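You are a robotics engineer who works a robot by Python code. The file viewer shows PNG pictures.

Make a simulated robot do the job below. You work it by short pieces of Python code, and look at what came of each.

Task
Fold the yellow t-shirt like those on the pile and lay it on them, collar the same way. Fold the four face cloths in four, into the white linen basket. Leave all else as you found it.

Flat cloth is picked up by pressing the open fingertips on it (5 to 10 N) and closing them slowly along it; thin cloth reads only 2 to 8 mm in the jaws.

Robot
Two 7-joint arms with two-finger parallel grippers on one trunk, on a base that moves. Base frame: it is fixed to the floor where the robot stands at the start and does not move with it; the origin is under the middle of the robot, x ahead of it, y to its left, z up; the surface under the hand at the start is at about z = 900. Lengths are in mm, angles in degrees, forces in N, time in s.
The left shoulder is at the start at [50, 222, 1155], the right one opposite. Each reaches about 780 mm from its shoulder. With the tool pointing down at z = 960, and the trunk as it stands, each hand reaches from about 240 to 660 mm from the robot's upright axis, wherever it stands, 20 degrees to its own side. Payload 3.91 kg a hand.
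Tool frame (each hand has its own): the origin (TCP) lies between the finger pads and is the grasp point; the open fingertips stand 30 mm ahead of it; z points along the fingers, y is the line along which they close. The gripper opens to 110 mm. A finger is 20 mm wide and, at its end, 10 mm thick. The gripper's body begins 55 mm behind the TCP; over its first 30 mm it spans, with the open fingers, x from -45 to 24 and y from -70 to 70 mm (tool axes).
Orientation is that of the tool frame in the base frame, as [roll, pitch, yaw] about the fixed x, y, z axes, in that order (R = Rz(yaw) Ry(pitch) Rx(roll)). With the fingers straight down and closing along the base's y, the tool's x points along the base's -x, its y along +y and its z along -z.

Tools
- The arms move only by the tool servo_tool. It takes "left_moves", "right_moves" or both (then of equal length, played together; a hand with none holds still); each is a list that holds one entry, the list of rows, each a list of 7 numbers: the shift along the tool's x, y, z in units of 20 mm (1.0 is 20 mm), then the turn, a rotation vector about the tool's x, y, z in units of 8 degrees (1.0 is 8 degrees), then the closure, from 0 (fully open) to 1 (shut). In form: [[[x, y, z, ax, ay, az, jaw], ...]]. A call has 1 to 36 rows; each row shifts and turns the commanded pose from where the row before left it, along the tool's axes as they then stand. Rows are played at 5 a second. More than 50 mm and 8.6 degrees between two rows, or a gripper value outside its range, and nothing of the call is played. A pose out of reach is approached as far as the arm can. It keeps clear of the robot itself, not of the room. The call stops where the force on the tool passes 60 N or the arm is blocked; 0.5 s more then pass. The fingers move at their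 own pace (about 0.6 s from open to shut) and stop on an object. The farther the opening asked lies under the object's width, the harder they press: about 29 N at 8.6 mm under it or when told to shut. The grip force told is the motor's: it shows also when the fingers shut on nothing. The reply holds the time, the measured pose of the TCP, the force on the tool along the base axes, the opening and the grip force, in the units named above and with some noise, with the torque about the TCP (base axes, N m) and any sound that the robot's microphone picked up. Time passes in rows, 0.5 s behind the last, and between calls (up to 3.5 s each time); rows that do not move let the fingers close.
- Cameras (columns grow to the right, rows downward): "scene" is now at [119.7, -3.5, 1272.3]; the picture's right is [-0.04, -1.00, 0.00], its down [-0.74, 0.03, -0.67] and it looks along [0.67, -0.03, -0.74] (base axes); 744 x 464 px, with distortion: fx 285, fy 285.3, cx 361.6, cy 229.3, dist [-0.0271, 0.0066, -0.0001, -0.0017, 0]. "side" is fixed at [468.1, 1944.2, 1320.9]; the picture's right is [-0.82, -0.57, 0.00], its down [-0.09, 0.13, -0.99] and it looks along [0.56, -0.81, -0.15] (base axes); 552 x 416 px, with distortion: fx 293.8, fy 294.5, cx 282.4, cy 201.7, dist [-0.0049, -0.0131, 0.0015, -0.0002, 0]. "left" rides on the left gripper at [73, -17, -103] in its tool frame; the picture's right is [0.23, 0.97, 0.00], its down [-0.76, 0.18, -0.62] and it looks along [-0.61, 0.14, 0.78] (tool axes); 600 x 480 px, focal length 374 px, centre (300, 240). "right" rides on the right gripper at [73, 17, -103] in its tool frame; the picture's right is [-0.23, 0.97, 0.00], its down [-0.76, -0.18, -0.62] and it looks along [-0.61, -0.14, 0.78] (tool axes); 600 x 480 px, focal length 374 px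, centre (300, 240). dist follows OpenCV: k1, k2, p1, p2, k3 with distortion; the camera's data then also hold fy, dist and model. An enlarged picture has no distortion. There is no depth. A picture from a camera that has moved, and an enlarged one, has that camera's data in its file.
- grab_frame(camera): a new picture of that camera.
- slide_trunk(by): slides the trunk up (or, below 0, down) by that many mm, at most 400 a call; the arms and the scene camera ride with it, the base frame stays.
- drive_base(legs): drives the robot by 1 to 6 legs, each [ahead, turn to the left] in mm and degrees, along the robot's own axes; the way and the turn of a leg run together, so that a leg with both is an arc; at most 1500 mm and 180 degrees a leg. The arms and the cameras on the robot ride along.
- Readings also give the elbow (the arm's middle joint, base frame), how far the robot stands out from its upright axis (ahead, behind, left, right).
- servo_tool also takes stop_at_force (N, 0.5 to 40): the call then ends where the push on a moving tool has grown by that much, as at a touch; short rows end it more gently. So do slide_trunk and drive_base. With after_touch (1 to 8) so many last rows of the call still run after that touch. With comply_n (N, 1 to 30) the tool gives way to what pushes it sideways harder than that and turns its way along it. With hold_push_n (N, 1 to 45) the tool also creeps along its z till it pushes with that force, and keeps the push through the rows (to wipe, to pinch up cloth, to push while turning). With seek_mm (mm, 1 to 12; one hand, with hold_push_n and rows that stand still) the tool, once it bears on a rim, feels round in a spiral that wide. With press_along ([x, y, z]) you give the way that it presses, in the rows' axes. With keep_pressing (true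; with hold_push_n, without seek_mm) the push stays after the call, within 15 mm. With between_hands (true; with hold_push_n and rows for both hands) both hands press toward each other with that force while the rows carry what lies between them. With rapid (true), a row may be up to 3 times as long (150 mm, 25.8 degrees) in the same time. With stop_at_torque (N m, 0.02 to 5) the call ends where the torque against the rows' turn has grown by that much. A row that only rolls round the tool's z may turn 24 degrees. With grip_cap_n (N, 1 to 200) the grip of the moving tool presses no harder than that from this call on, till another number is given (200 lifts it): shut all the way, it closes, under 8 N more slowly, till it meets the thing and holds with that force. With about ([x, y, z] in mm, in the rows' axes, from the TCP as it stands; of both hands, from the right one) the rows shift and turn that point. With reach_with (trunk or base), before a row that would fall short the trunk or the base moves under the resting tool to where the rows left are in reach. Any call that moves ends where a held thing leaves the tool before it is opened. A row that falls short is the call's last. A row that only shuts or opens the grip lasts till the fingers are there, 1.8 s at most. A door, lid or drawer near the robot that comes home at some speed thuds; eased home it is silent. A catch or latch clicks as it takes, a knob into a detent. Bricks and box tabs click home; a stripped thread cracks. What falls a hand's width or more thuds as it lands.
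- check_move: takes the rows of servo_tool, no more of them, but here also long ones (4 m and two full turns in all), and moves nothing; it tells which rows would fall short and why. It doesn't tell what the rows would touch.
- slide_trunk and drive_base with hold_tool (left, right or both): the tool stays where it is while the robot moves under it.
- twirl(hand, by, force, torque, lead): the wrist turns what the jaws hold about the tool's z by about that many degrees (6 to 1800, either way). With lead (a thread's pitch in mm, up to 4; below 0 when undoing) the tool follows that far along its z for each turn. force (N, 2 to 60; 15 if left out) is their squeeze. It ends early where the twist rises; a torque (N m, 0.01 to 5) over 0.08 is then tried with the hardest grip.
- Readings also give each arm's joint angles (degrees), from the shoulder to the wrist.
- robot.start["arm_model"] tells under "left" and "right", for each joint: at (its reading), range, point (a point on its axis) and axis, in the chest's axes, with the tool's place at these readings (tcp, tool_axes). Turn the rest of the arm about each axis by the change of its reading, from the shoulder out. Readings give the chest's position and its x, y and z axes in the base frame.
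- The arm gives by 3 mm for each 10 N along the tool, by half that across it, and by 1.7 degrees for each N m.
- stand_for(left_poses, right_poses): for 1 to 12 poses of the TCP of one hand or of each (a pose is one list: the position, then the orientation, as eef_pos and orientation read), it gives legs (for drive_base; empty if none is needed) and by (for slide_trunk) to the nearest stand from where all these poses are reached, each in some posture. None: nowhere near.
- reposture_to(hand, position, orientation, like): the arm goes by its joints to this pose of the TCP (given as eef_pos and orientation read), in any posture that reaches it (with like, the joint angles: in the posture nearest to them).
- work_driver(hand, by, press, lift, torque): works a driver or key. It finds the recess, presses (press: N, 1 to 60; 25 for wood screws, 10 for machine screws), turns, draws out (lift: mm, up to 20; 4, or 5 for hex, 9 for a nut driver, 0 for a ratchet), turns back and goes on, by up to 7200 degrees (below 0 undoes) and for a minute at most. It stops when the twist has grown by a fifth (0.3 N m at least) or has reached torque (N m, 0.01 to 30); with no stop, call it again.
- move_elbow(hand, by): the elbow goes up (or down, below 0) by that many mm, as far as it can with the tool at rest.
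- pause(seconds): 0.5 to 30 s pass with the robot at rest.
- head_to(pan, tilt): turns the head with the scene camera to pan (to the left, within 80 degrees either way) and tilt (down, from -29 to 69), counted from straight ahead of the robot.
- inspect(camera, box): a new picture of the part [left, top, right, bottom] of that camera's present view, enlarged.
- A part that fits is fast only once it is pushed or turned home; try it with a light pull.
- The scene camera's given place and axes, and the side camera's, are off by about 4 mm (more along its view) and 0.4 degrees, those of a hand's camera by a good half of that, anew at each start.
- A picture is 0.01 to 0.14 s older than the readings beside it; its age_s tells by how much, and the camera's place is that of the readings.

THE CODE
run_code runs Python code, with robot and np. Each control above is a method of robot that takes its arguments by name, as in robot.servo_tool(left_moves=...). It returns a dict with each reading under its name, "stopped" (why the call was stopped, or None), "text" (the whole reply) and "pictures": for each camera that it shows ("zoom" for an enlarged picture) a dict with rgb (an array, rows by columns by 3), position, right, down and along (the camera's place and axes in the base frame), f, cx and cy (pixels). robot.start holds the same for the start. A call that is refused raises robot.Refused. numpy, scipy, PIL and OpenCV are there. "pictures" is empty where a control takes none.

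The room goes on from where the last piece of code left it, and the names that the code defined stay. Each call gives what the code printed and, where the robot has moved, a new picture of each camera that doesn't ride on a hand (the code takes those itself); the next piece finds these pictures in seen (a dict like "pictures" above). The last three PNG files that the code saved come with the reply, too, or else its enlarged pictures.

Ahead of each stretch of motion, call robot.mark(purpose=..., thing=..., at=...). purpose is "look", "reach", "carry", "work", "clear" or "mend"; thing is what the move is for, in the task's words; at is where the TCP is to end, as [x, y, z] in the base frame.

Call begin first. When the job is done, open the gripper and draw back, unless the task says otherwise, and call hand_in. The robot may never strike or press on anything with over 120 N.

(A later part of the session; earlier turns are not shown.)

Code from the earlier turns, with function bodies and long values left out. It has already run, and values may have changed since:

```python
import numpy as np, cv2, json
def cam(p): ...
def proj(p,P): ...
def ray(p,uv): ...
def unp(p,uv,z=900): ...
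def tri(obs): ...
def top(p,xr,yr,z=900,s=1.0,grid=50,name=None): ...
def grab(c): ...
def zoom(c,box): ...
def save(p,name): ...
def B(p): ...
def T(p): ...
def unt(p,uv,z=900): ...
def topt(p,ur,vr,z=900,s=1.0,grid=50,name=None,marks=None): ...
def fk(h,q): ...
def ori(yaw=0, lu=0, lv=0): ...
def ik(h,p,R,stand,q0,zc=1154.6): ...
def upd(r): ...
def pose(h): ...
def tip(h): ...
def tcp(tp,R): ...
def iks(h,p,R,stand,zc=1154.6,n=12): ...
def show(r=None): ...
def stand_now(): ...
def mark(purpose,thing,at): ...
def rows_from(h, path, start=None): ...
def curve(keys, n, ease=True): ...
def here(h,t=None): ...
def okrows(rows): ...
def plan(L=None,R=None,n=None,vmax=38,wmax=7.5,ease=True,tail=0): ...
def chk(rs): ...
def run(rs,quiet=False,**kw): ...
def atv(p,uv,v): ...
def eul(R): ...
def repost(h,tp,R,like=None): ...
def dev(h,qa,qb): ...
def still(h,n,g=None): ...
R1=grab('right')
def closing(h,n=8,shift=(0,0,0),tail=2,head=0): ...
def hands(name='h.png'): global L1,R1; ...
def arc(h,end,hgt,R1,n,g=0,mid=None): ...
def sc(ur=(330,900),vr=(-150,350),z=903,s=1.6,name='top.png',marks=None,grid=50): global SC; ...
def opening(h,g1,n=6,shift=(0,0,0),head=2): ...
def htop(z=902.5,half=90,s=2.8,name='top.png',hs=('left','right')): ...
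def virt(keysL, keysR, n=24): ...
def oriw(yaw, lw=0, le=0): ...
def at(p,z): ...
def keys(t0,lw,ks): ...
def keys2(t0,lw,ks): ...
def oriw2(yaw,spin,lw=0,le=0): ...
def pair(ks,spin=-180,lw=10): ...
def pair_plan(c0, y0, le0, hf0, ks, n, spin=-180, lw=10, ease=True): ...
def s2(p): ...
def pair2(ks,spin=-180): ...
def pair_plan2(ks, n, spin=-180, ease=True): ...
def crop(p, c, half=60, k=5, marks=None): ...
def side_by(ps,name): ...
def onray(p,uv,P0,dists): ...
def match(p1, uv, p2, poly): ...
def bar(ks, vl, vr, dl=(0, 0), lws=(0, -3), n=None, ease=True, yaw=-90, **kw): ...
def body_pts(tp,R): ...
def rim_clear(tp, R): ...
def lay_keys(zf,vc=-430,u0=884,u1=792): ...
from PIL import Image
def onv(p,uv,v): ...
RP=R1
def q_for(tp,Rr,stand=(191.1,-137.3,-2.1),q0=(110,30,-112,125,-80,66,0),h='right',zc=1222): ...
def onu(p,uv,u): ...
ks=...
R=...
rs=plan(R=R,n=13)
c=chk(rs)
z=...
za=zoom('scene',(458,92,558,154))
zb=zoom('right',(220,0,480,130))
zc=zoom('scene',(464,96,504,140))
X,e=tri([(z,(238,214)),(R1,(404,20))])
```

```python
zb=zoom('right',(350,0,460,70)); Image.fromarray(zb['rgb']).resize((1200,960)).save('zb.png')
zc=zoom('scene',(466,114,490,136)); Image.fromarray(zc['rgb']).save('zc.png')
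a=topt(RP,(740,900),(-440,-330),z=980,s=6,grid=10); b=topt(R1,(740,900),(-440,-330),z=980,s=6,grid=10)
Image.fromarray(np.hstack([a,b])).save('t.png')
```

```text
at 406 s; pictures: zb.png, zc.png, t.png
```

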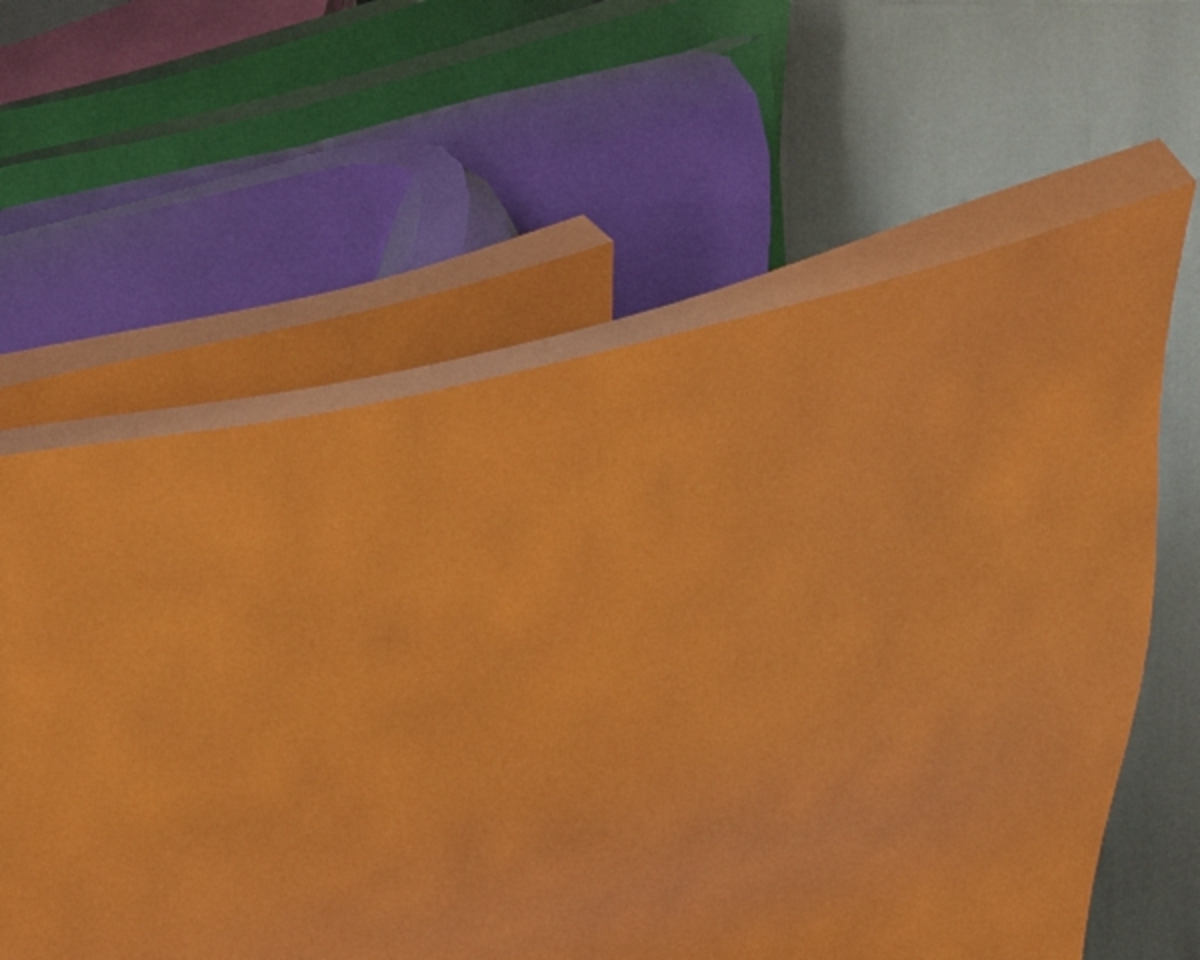

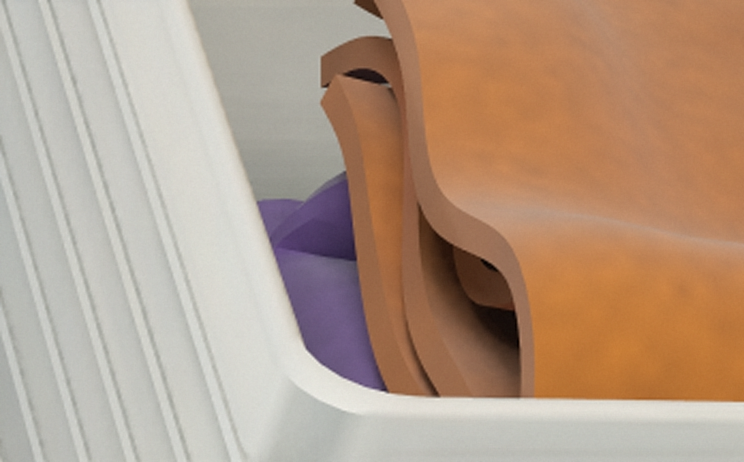

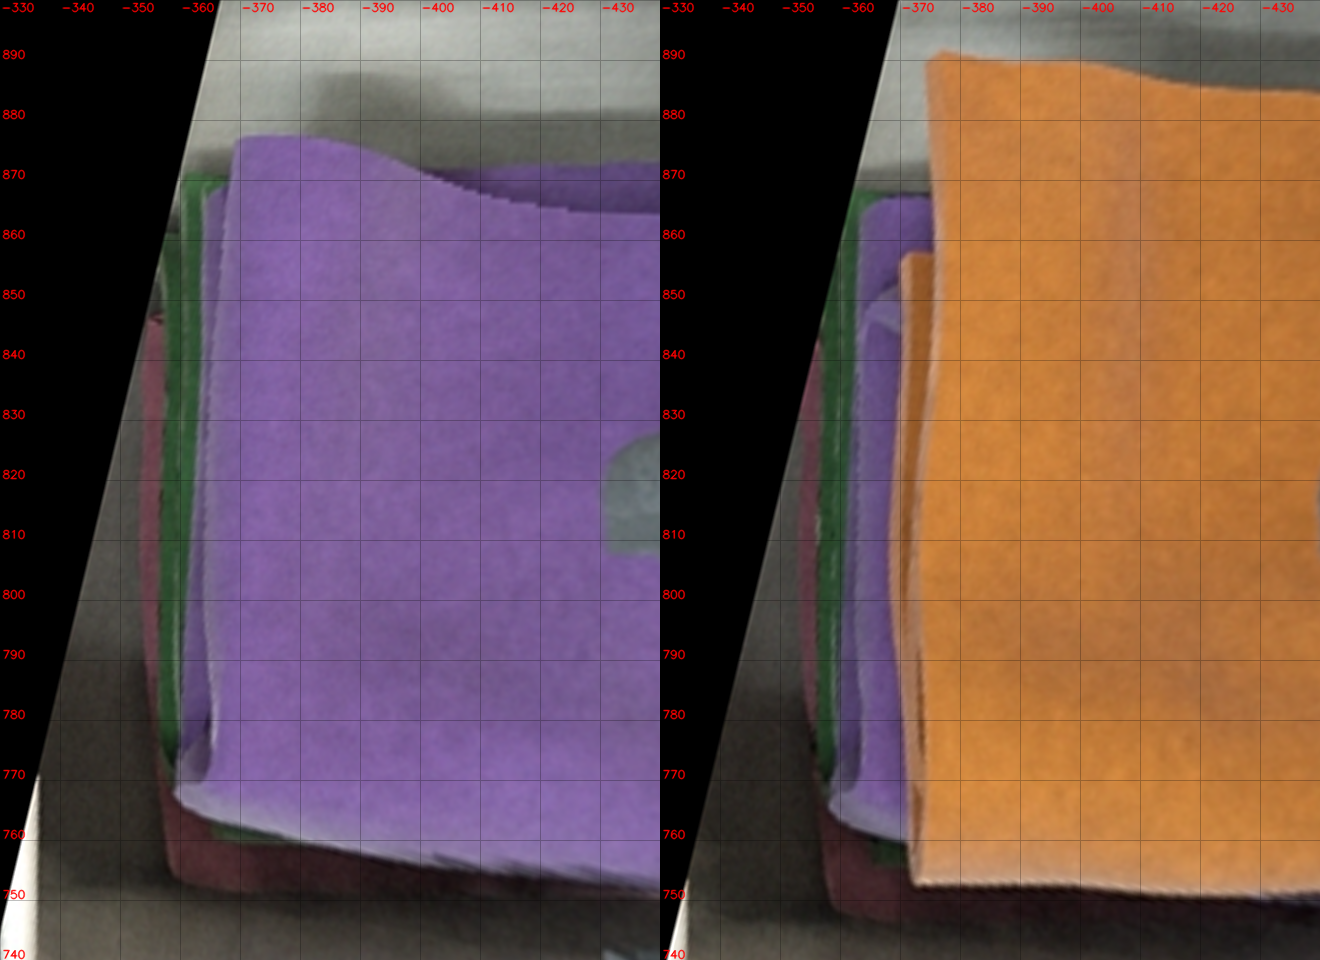

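```python
zc=zoom('scene',(464,96,504,140))
for nm,uv in [('top',(278,80)),('2nd',(298,145)),('3rd',(273,196)),('bottom',(280,207))]:
    print(nm,[onv(zc,uv,v).tolist() for v in (-364,-368,-372,-376,-380)])
zb=zoom('right',(350,0,460,70))
for nm,a,b in [('top',(278,80),(588,80)),('bottom',(280,207),(298,114))]:
    X,e=tri([(zc,a),(zb,b)]); print(nm,T(X),e)
R_or=R1; za=zoom('scene',(458,92,558,154)); zd=zoom('right',(220,0,480,240))
ims=[]
for zz in (995,1005,1015):
    ims.append(np.vstack([topt(za,(745,895),(-505,-355),z=zz,s=3,grid=25),topt(zd,(745,895),(-505,-355),z=zz,s=3,grid=25)]))
Image.fromarray(np.hstack(ims)).save('t.png')
```

```text
top [[866.9, -364.0, 1013.0], [876.8, -368.0, 1007.4], [886.7, -372.0, 1001.7], [896.5, -376.0, 996.1], [906.4, -380.0, 990.5]]
2nd [[846.4, -364.0, 1011.3], [855.9, -368.0, 1005.6], [865.4, -372.0, 999.9], [875.0, -376.0, 994.3], [884.5, -380.0, 988.6]]
3rd [[849.7, -364.0, 998.3], [859.3, -368.0, 992.4], [868.8, -372.0, 986.5], [878.4, -376.0, 980.6], [888.0, -380.0, 974.7]]
bottom [[844.5, -364.0, 999.1], [854.0, -368.0, 993.2], [863.5, -372.0, 987.3], [872.9, -376.0, 981.4], [882.4, -380.0, 975.5]]
top [ 881.  -370.1 1004.9] [0.4, 0.4]
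bottom [ 853.9 -368.3  993.2] [0.3, 0.3]
at 406 s; pictures: t.png
```

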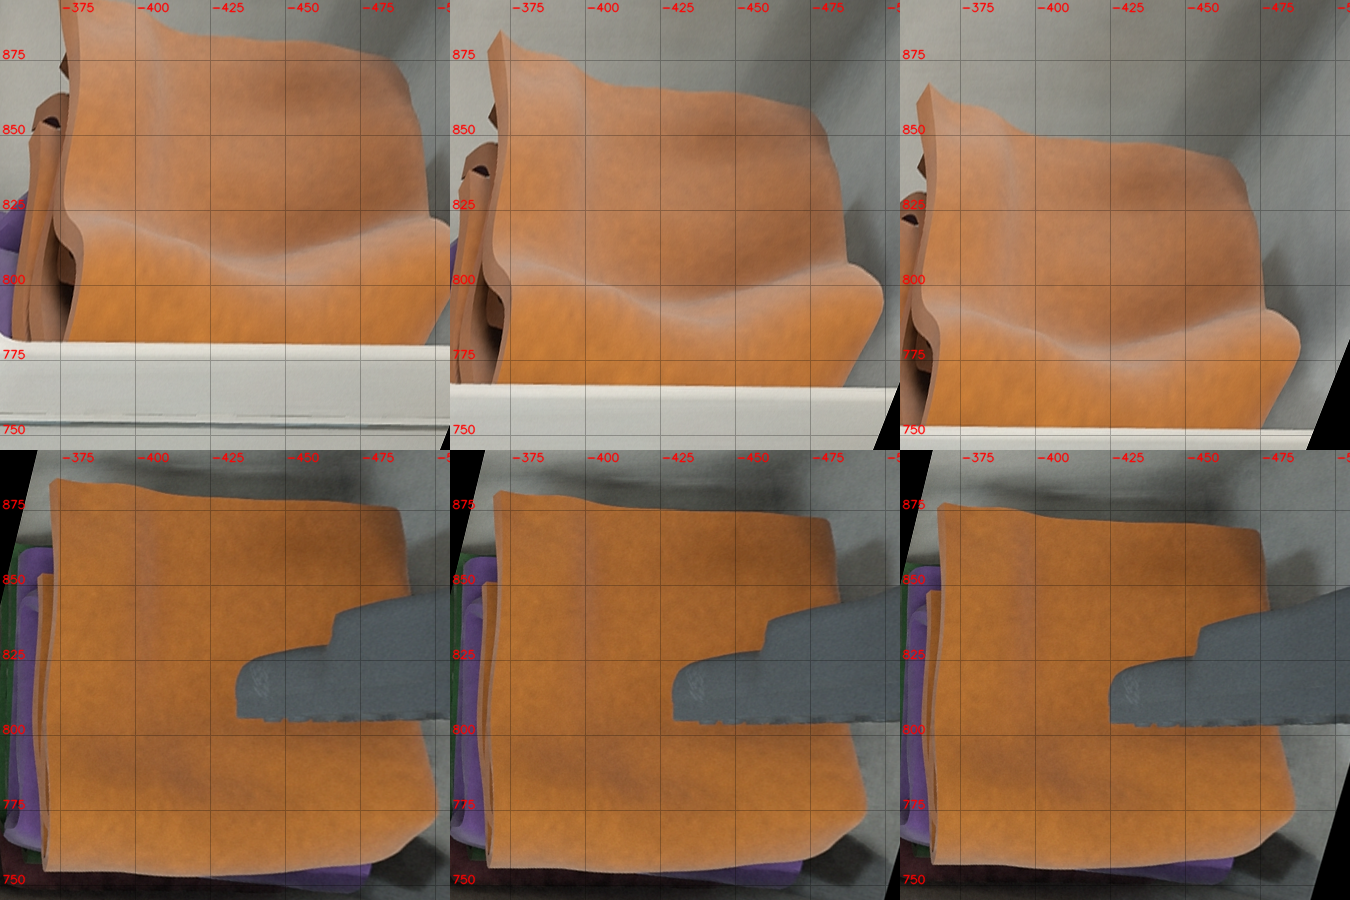

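```python
RP180=oriw2(-180,0,0,0)
rs=plan(R=[((774,-418,1068),oriw2(-150,0,0,1),66,1.6),((775,-425,1036),RP180,76,2.7)],wmax=8.2)
print([okrows(r) for r in rs.values()])
c=chk(rs)
if 'every row' in c['text']:
    mark('work','orange face cloth',(766,-425,998))
    run(rs)
    rs=plan(R=[((766,-425,996),RP180,76)],n=8,ease=False)
    r=run(rs,stop_at_force=6); print(r['stopped'])
    hands()
    z=zoom('scene',(440,70,590,170)); Image.fromarray(z['rgb']).save('z.png')
    Image.fromarray(R1['rgb']).resize((1200,960)).save('r.png')
```

```text
[(np.float64(6.466742301963176), np.float64(7.879805236171767))]
16 rows: every row is in reach
left tip [ 609.9   80.4 1020.1] z [ 0. -0. -1.] y [1. 0. 0.] gap 39.0 F [-0.2 -0.2  0.8] q [ 106   56 -106  112   97  -84  -33]
right tip [ 775.3 -426.  1035.7] z [ 0.   -0.01 -1.  ] y [-0.   -1.    0.01] gap 75.2 F [0.7 1.  0.3] q [ 96  30 -96  51 -84  91  19]
stand (191.1, -137.3, np.float64(-2.1)) chest z 1223.7 t 410.1
left tip [ 609.9   80.4 1020.1] z [ 0. -0. -1.] y [1. 0. 0.] gap 39.0 F [-0.2 -0.1  0.7] q [ 106   56 -106  112   97  -84  -33]
right tip [ 765.8 -425.6  996. ] z [ 0.  0. -1.] y [ 0. -1. -0.] gap 75.2 F [0.5 1.1 1.2] q [ 92  32 -97  56 -85  86  21]
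stand (191.1, -137.3, np.float64(-2.1)) chest z 1223.7 t 412.1
None
at 412 s; pictures: scene, side, h.png, z.png, r.png
```

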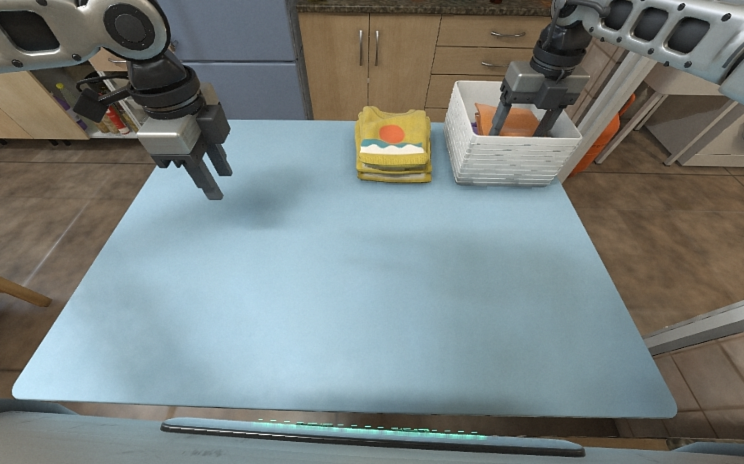

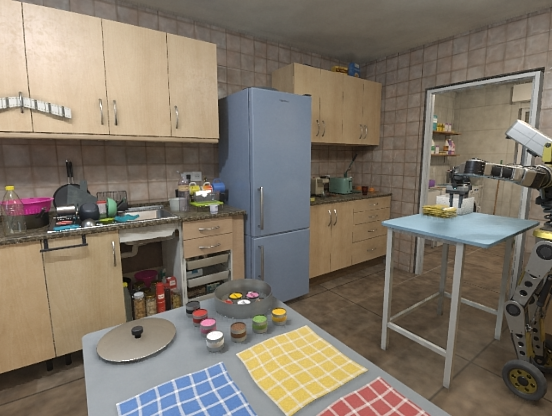

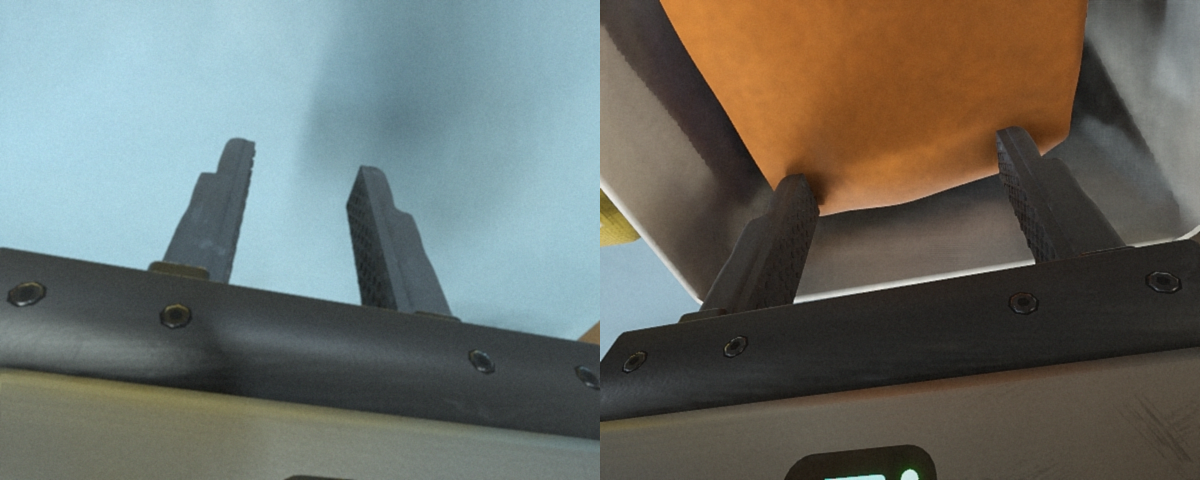

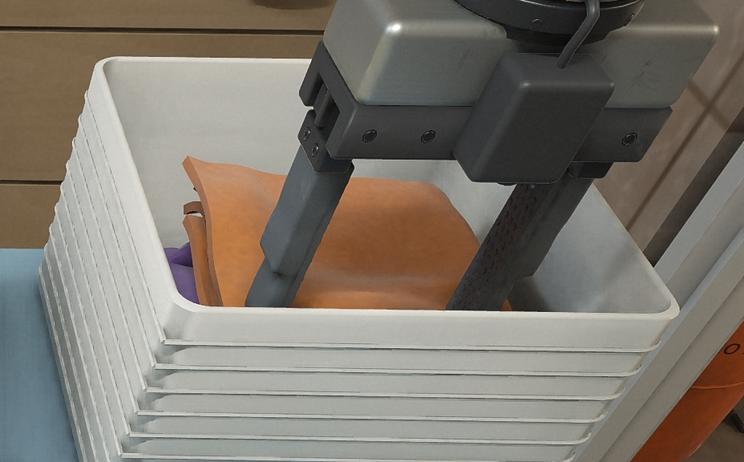

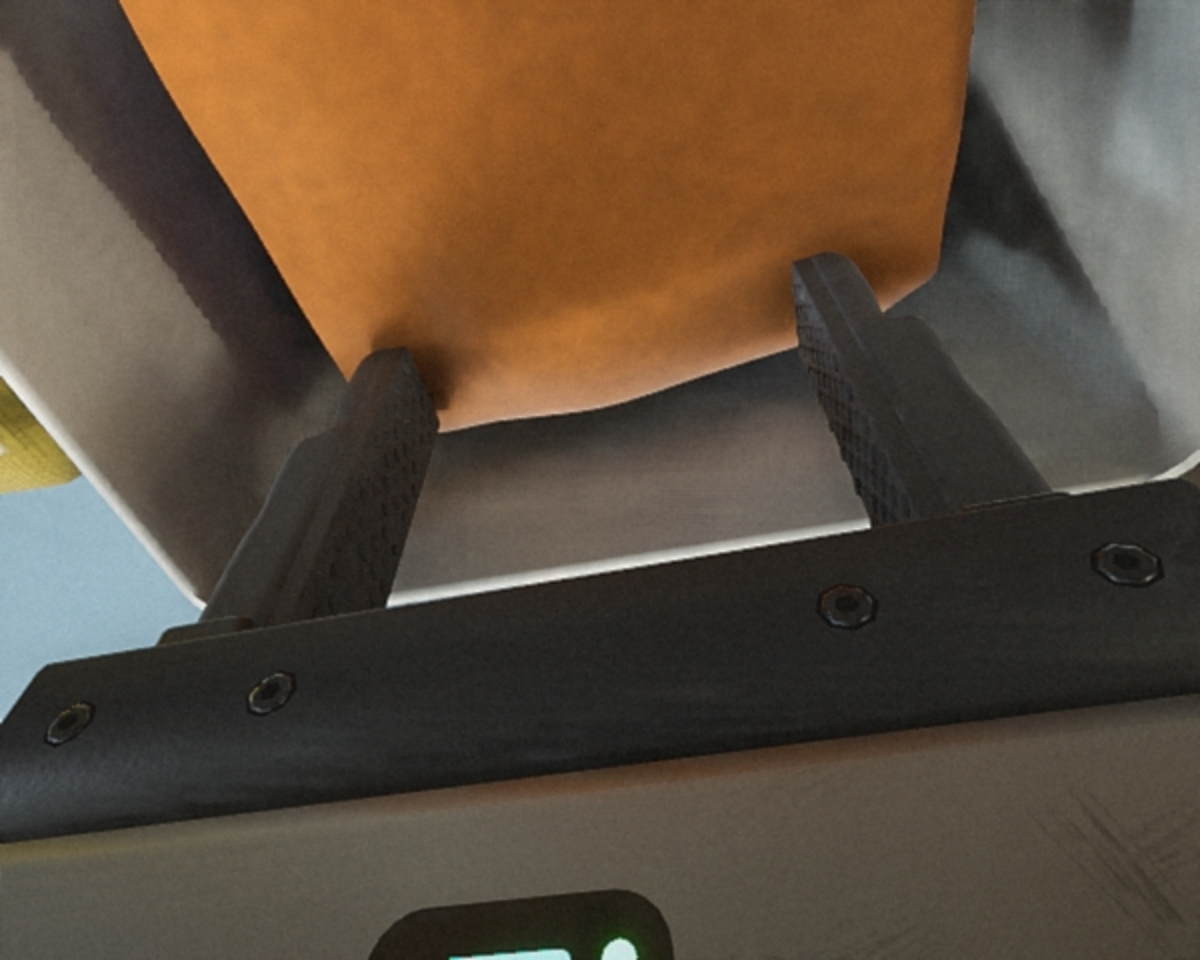

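```python
rs=plan(R=[((765,-425.6,984),RP180,76)],n=3,tail=1)
r=run(rs,stop_at_force=7,quiet=True); print(r['stopped'],tip('right'),r['right_ft_force'])
mark('clear','orange face cloth',(752,-412,1105))
rs=plan(R=[((766,-425,1040),RP180,76,1),((752,-412,1105),RP180,76,2)],n=8)
c=chk(rs)
if 'every row' in c['text']:
    run(rs)
    hands()
    z=zoom('scene',(440,70,590,170)); Image.fromarray(z['rgb']).save('z.png')
    topt(R1,(720,960),(-550,-310),z=1000,s=3,grid=25,name='t.png')
```

```text
None [ 764.4 -425.7  984.3] [0.2, 0.8, 1.6]
8 rows: every row is in reach
left tip [ 610.    80.4 1020.1] z [ 0. -0. -1.] y [1. 0. 0.] gap 39.0 F [ 0.3 -0.2  0.8] q [ 106   56 -106  112   97  -84  -33]
right tip [ 752.7 -410.9 1104.8] z [-0. -0. -1.] y [ 0. -1.  0.] gap 75.2 F [0.7 0.  0.5] q [103  32 -94  58 -82  98  24]
stand (191.1, -137.3, np.float64(-2.1)) chest z 1223.7 t 415.3
at 415 s; pictures: scene, side, h.png, z.png, t.png
```

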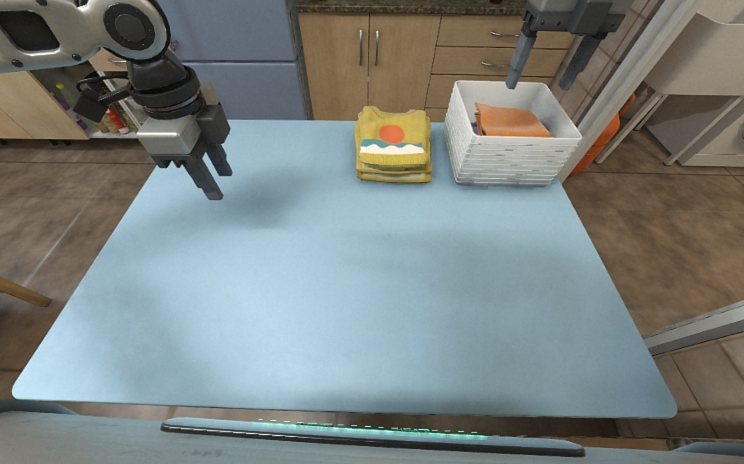

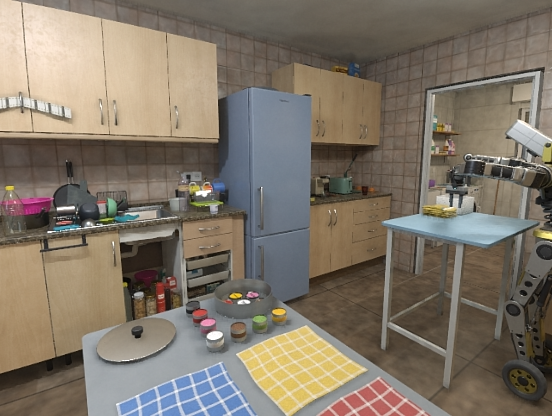

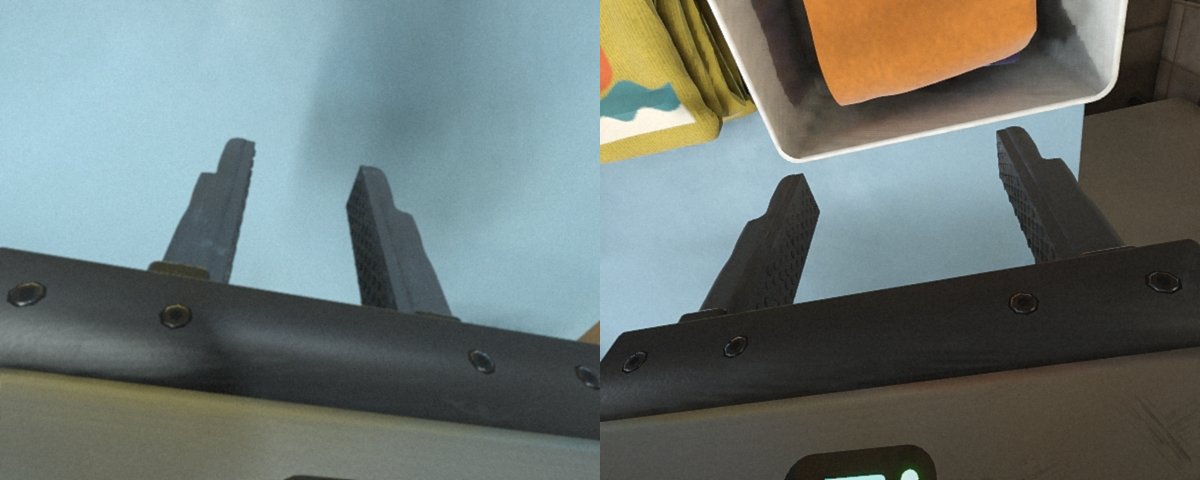

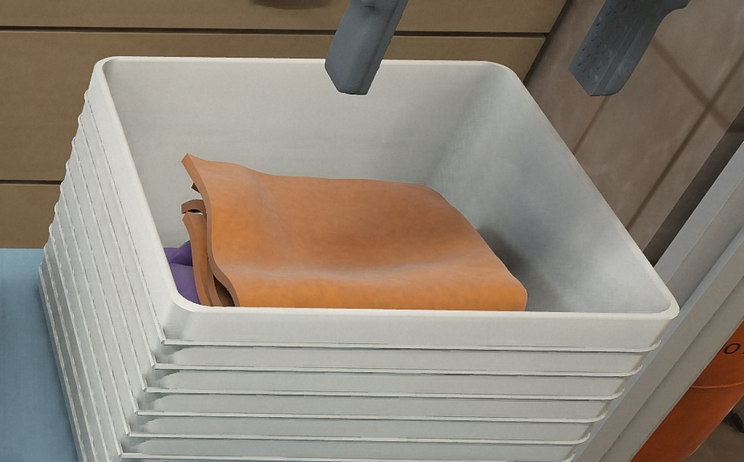

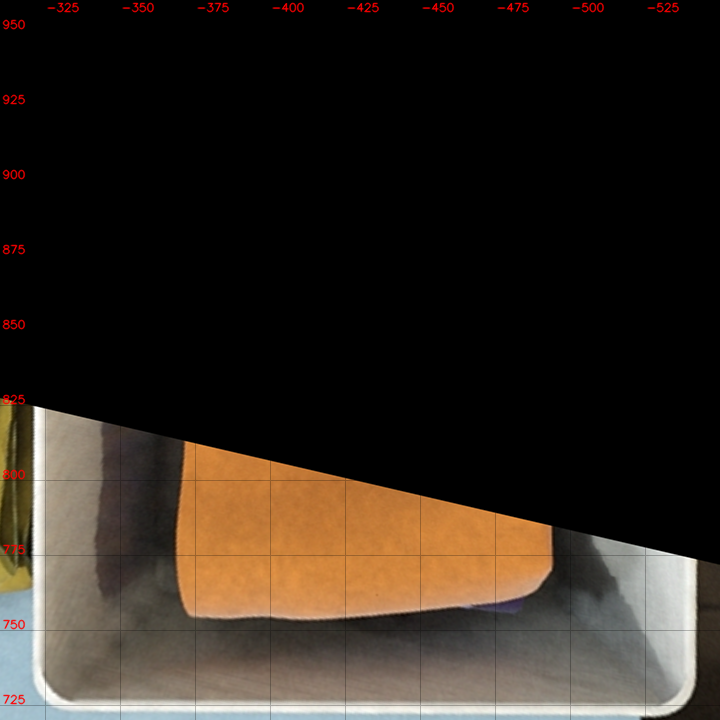

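```python
for lw in (25,-25): print(lw,np.round(oriw2(-180,0,lw,0)[:,2],2))
lw=25 if oriw2(-180,0,25,0)[0,2]>0 else -25
RLK=oriw2(-180,0,lw,0)
rs=plan(R=[((805,-525,1078),RLK,90)],n=7)
c=chk(rs); print([okrows(r) for r in rs.values()])
if 'every row' in c['text']:
    mark('look','purple face cloth',(805,-525,1078))
    run(rs)
    hands()
    Image.fromarray(R1['rgb']).resize((1200,960)).save('r.png')
    topt(R1,(720,960),(-550,-310),z=978,s=4,grid=25,name='t.png')
```

```text
25 [-0.42 -0.   -0.91]
-25 [ 0.42  0.   -0.91]
7 rows: every row is in reach
[(np.float64(22.12307564512674), np.float64(4.481781717129919))]
left tip [ 609.8   80.3 1020.2] z [ 0. -0. -1.] y [1. 0. 0.] gap 39.0 F [-0.1 -0.   0.8] q [ 106   56 -106  112   97  -84  -33]
right tip [ 804.3 -525.6 1077.3] z [ 0.42  0.   -0.91] y [ 0. -1.  0.] gap 88.5 F [0.4 0.  1.1] q [ 99  50 -94  68 -93  70  16]
stand (191.1, -137.3, np.float64(-2.1)) chest z 1223.7 t 417.1
at 417 s; pictures: scene, side, h.png, r.png, t.png
```

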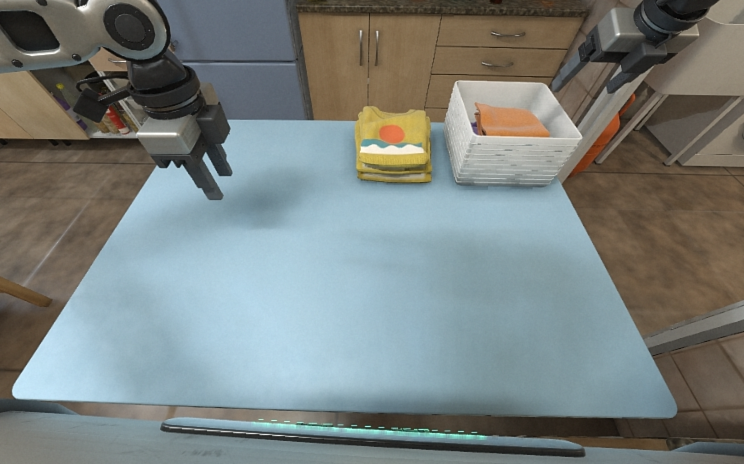

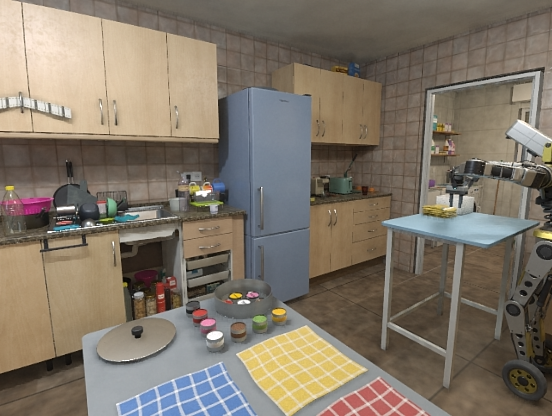

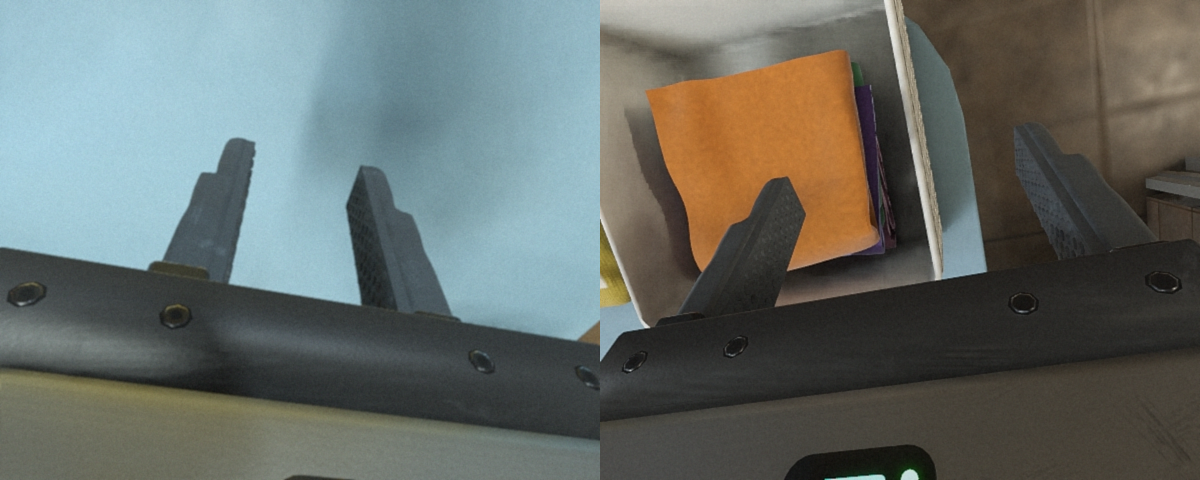

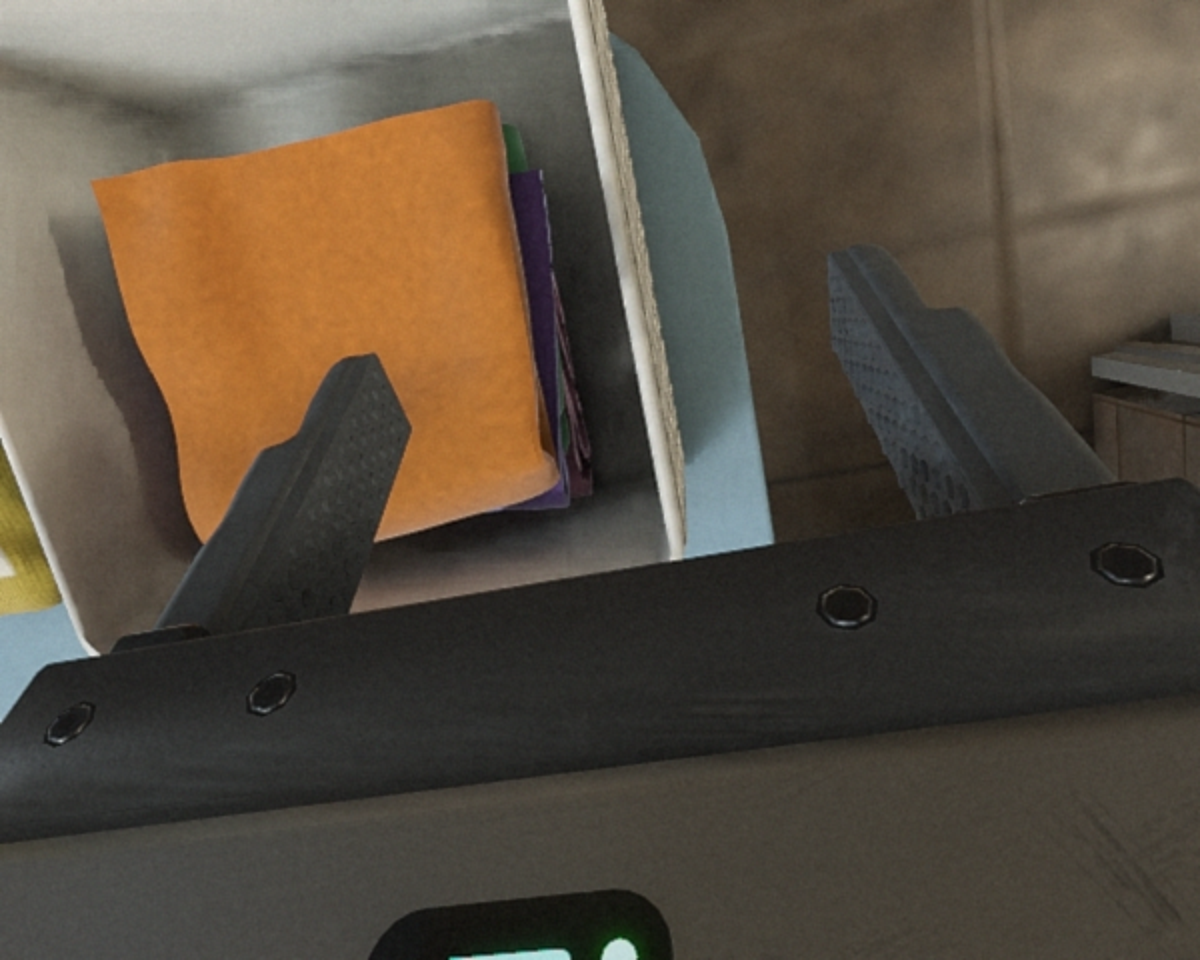

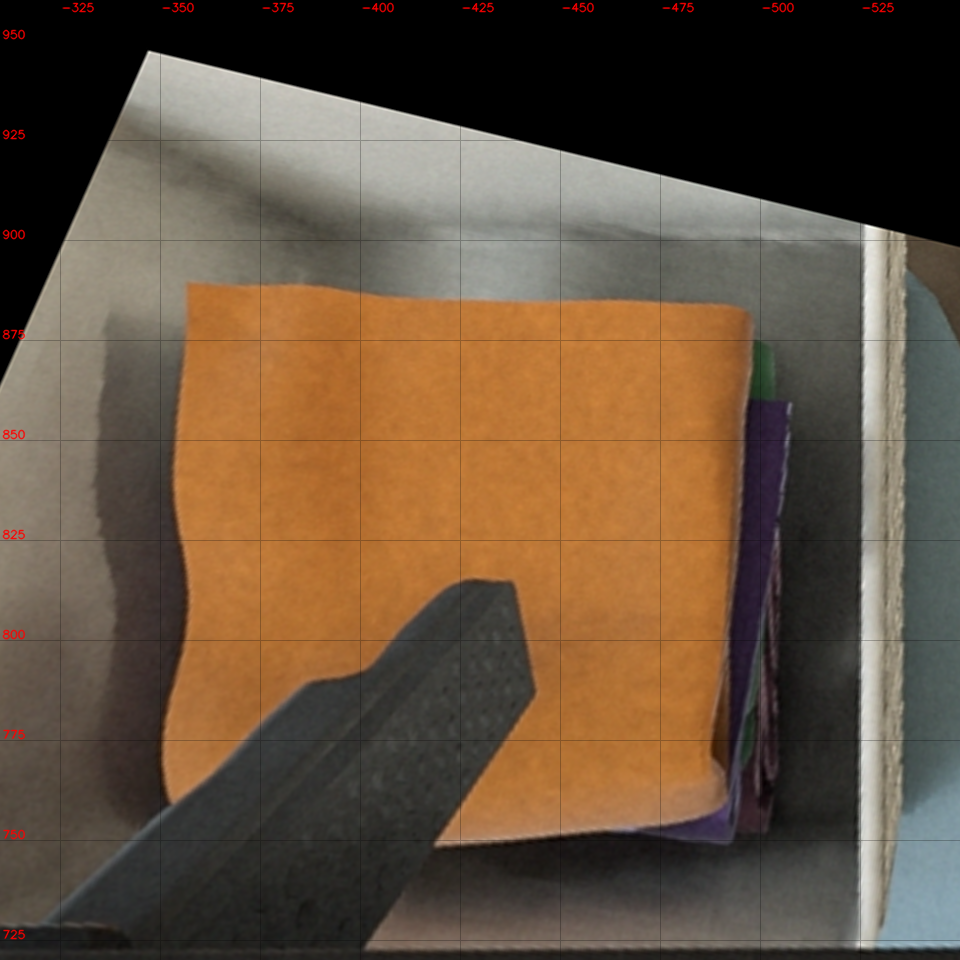

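```python
mark('clear','face cloths and t-shirt',(540,-440,1110))
rs=plan(L=[((530,110,1085),oriw2(-90,0,0,0),110)],R=[((540,-440,1110),oriw2(-170,0,0,0),110)],vmax=34)
c=chk(rs); print([okrows(r) for r in rs.values()])
if 'every row' in c['text']:
    run(rs)
    z=zoom('scene',(335,70,595,200)); Image.fromarray(z['rgb']).resize((1488,924)).save('z.png')
    z2=zoom('side',(410,180,490,235)); Image.fromarray(z2['rgb']).save('z2.png')
    s0=robot.start['pictures']['scene']; Image.fromarray(s0['rgb']).save('s0.png')
```

```text
10 rows: every row is in reach
[(np.float64(13.260369074803311), np.float64(0.027550680572356104)), (np.float64(33.24993479692855), np.float64(3.3145907741378875))]
left tip [ 529.2  110.1 1085.5] z [ 0.  0. -1.] y [ 1. -0.  0.] gap 110.0 F [-0.  -0.2  0.9] q [ 116   70 -100  128  105  -95  -29]
right tip [ 540.9 -438.6 1109.9] z [ 0.01  0.   -1.  ] y [ 0.17 -0.99  0.  ] gap 108.5 F [ 0.7 -0.3  1.5] q [110  69 -91 119 -75 102  39]
stand (191.1, -137.3, np.float64(-2.1)) chest z 1223.4 t 419.5
at 420 s; pictures: scene, side, z.png, z2.png, s0.png
```

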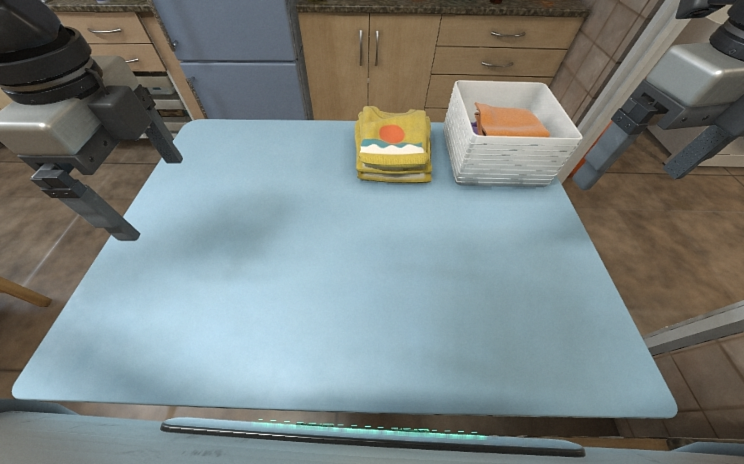

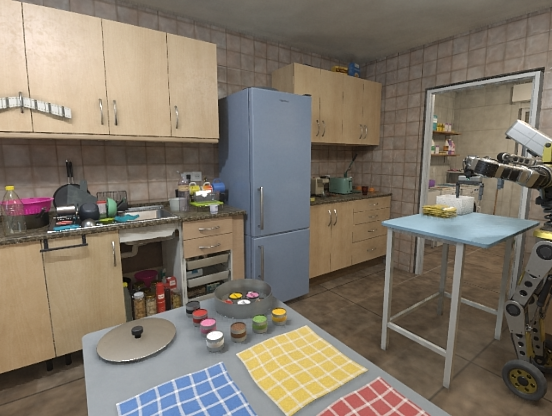

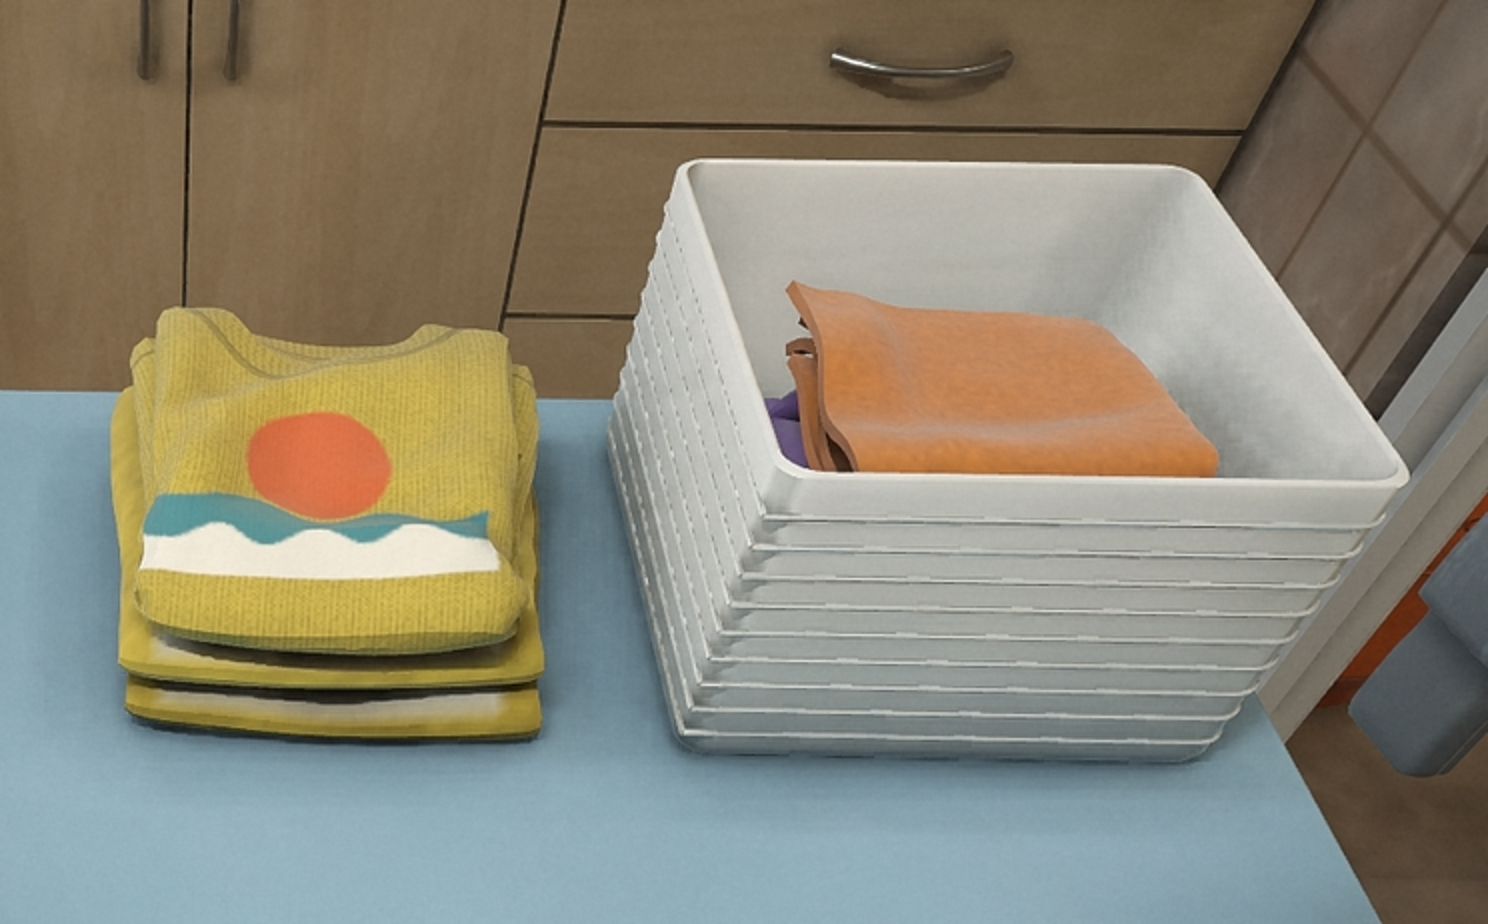

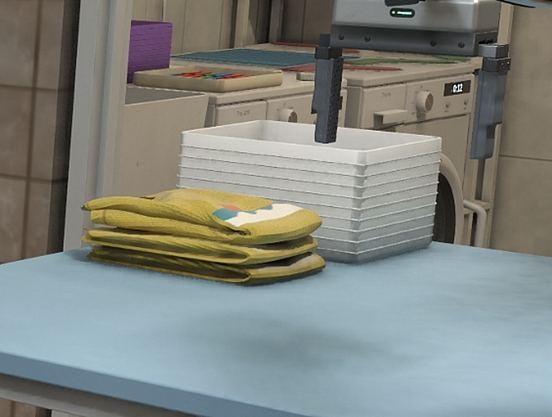

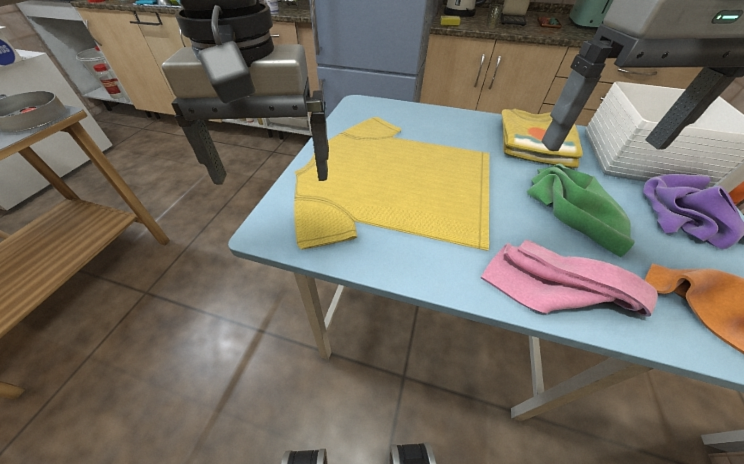

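Request:
hand_in()

```text
Handed in.
```

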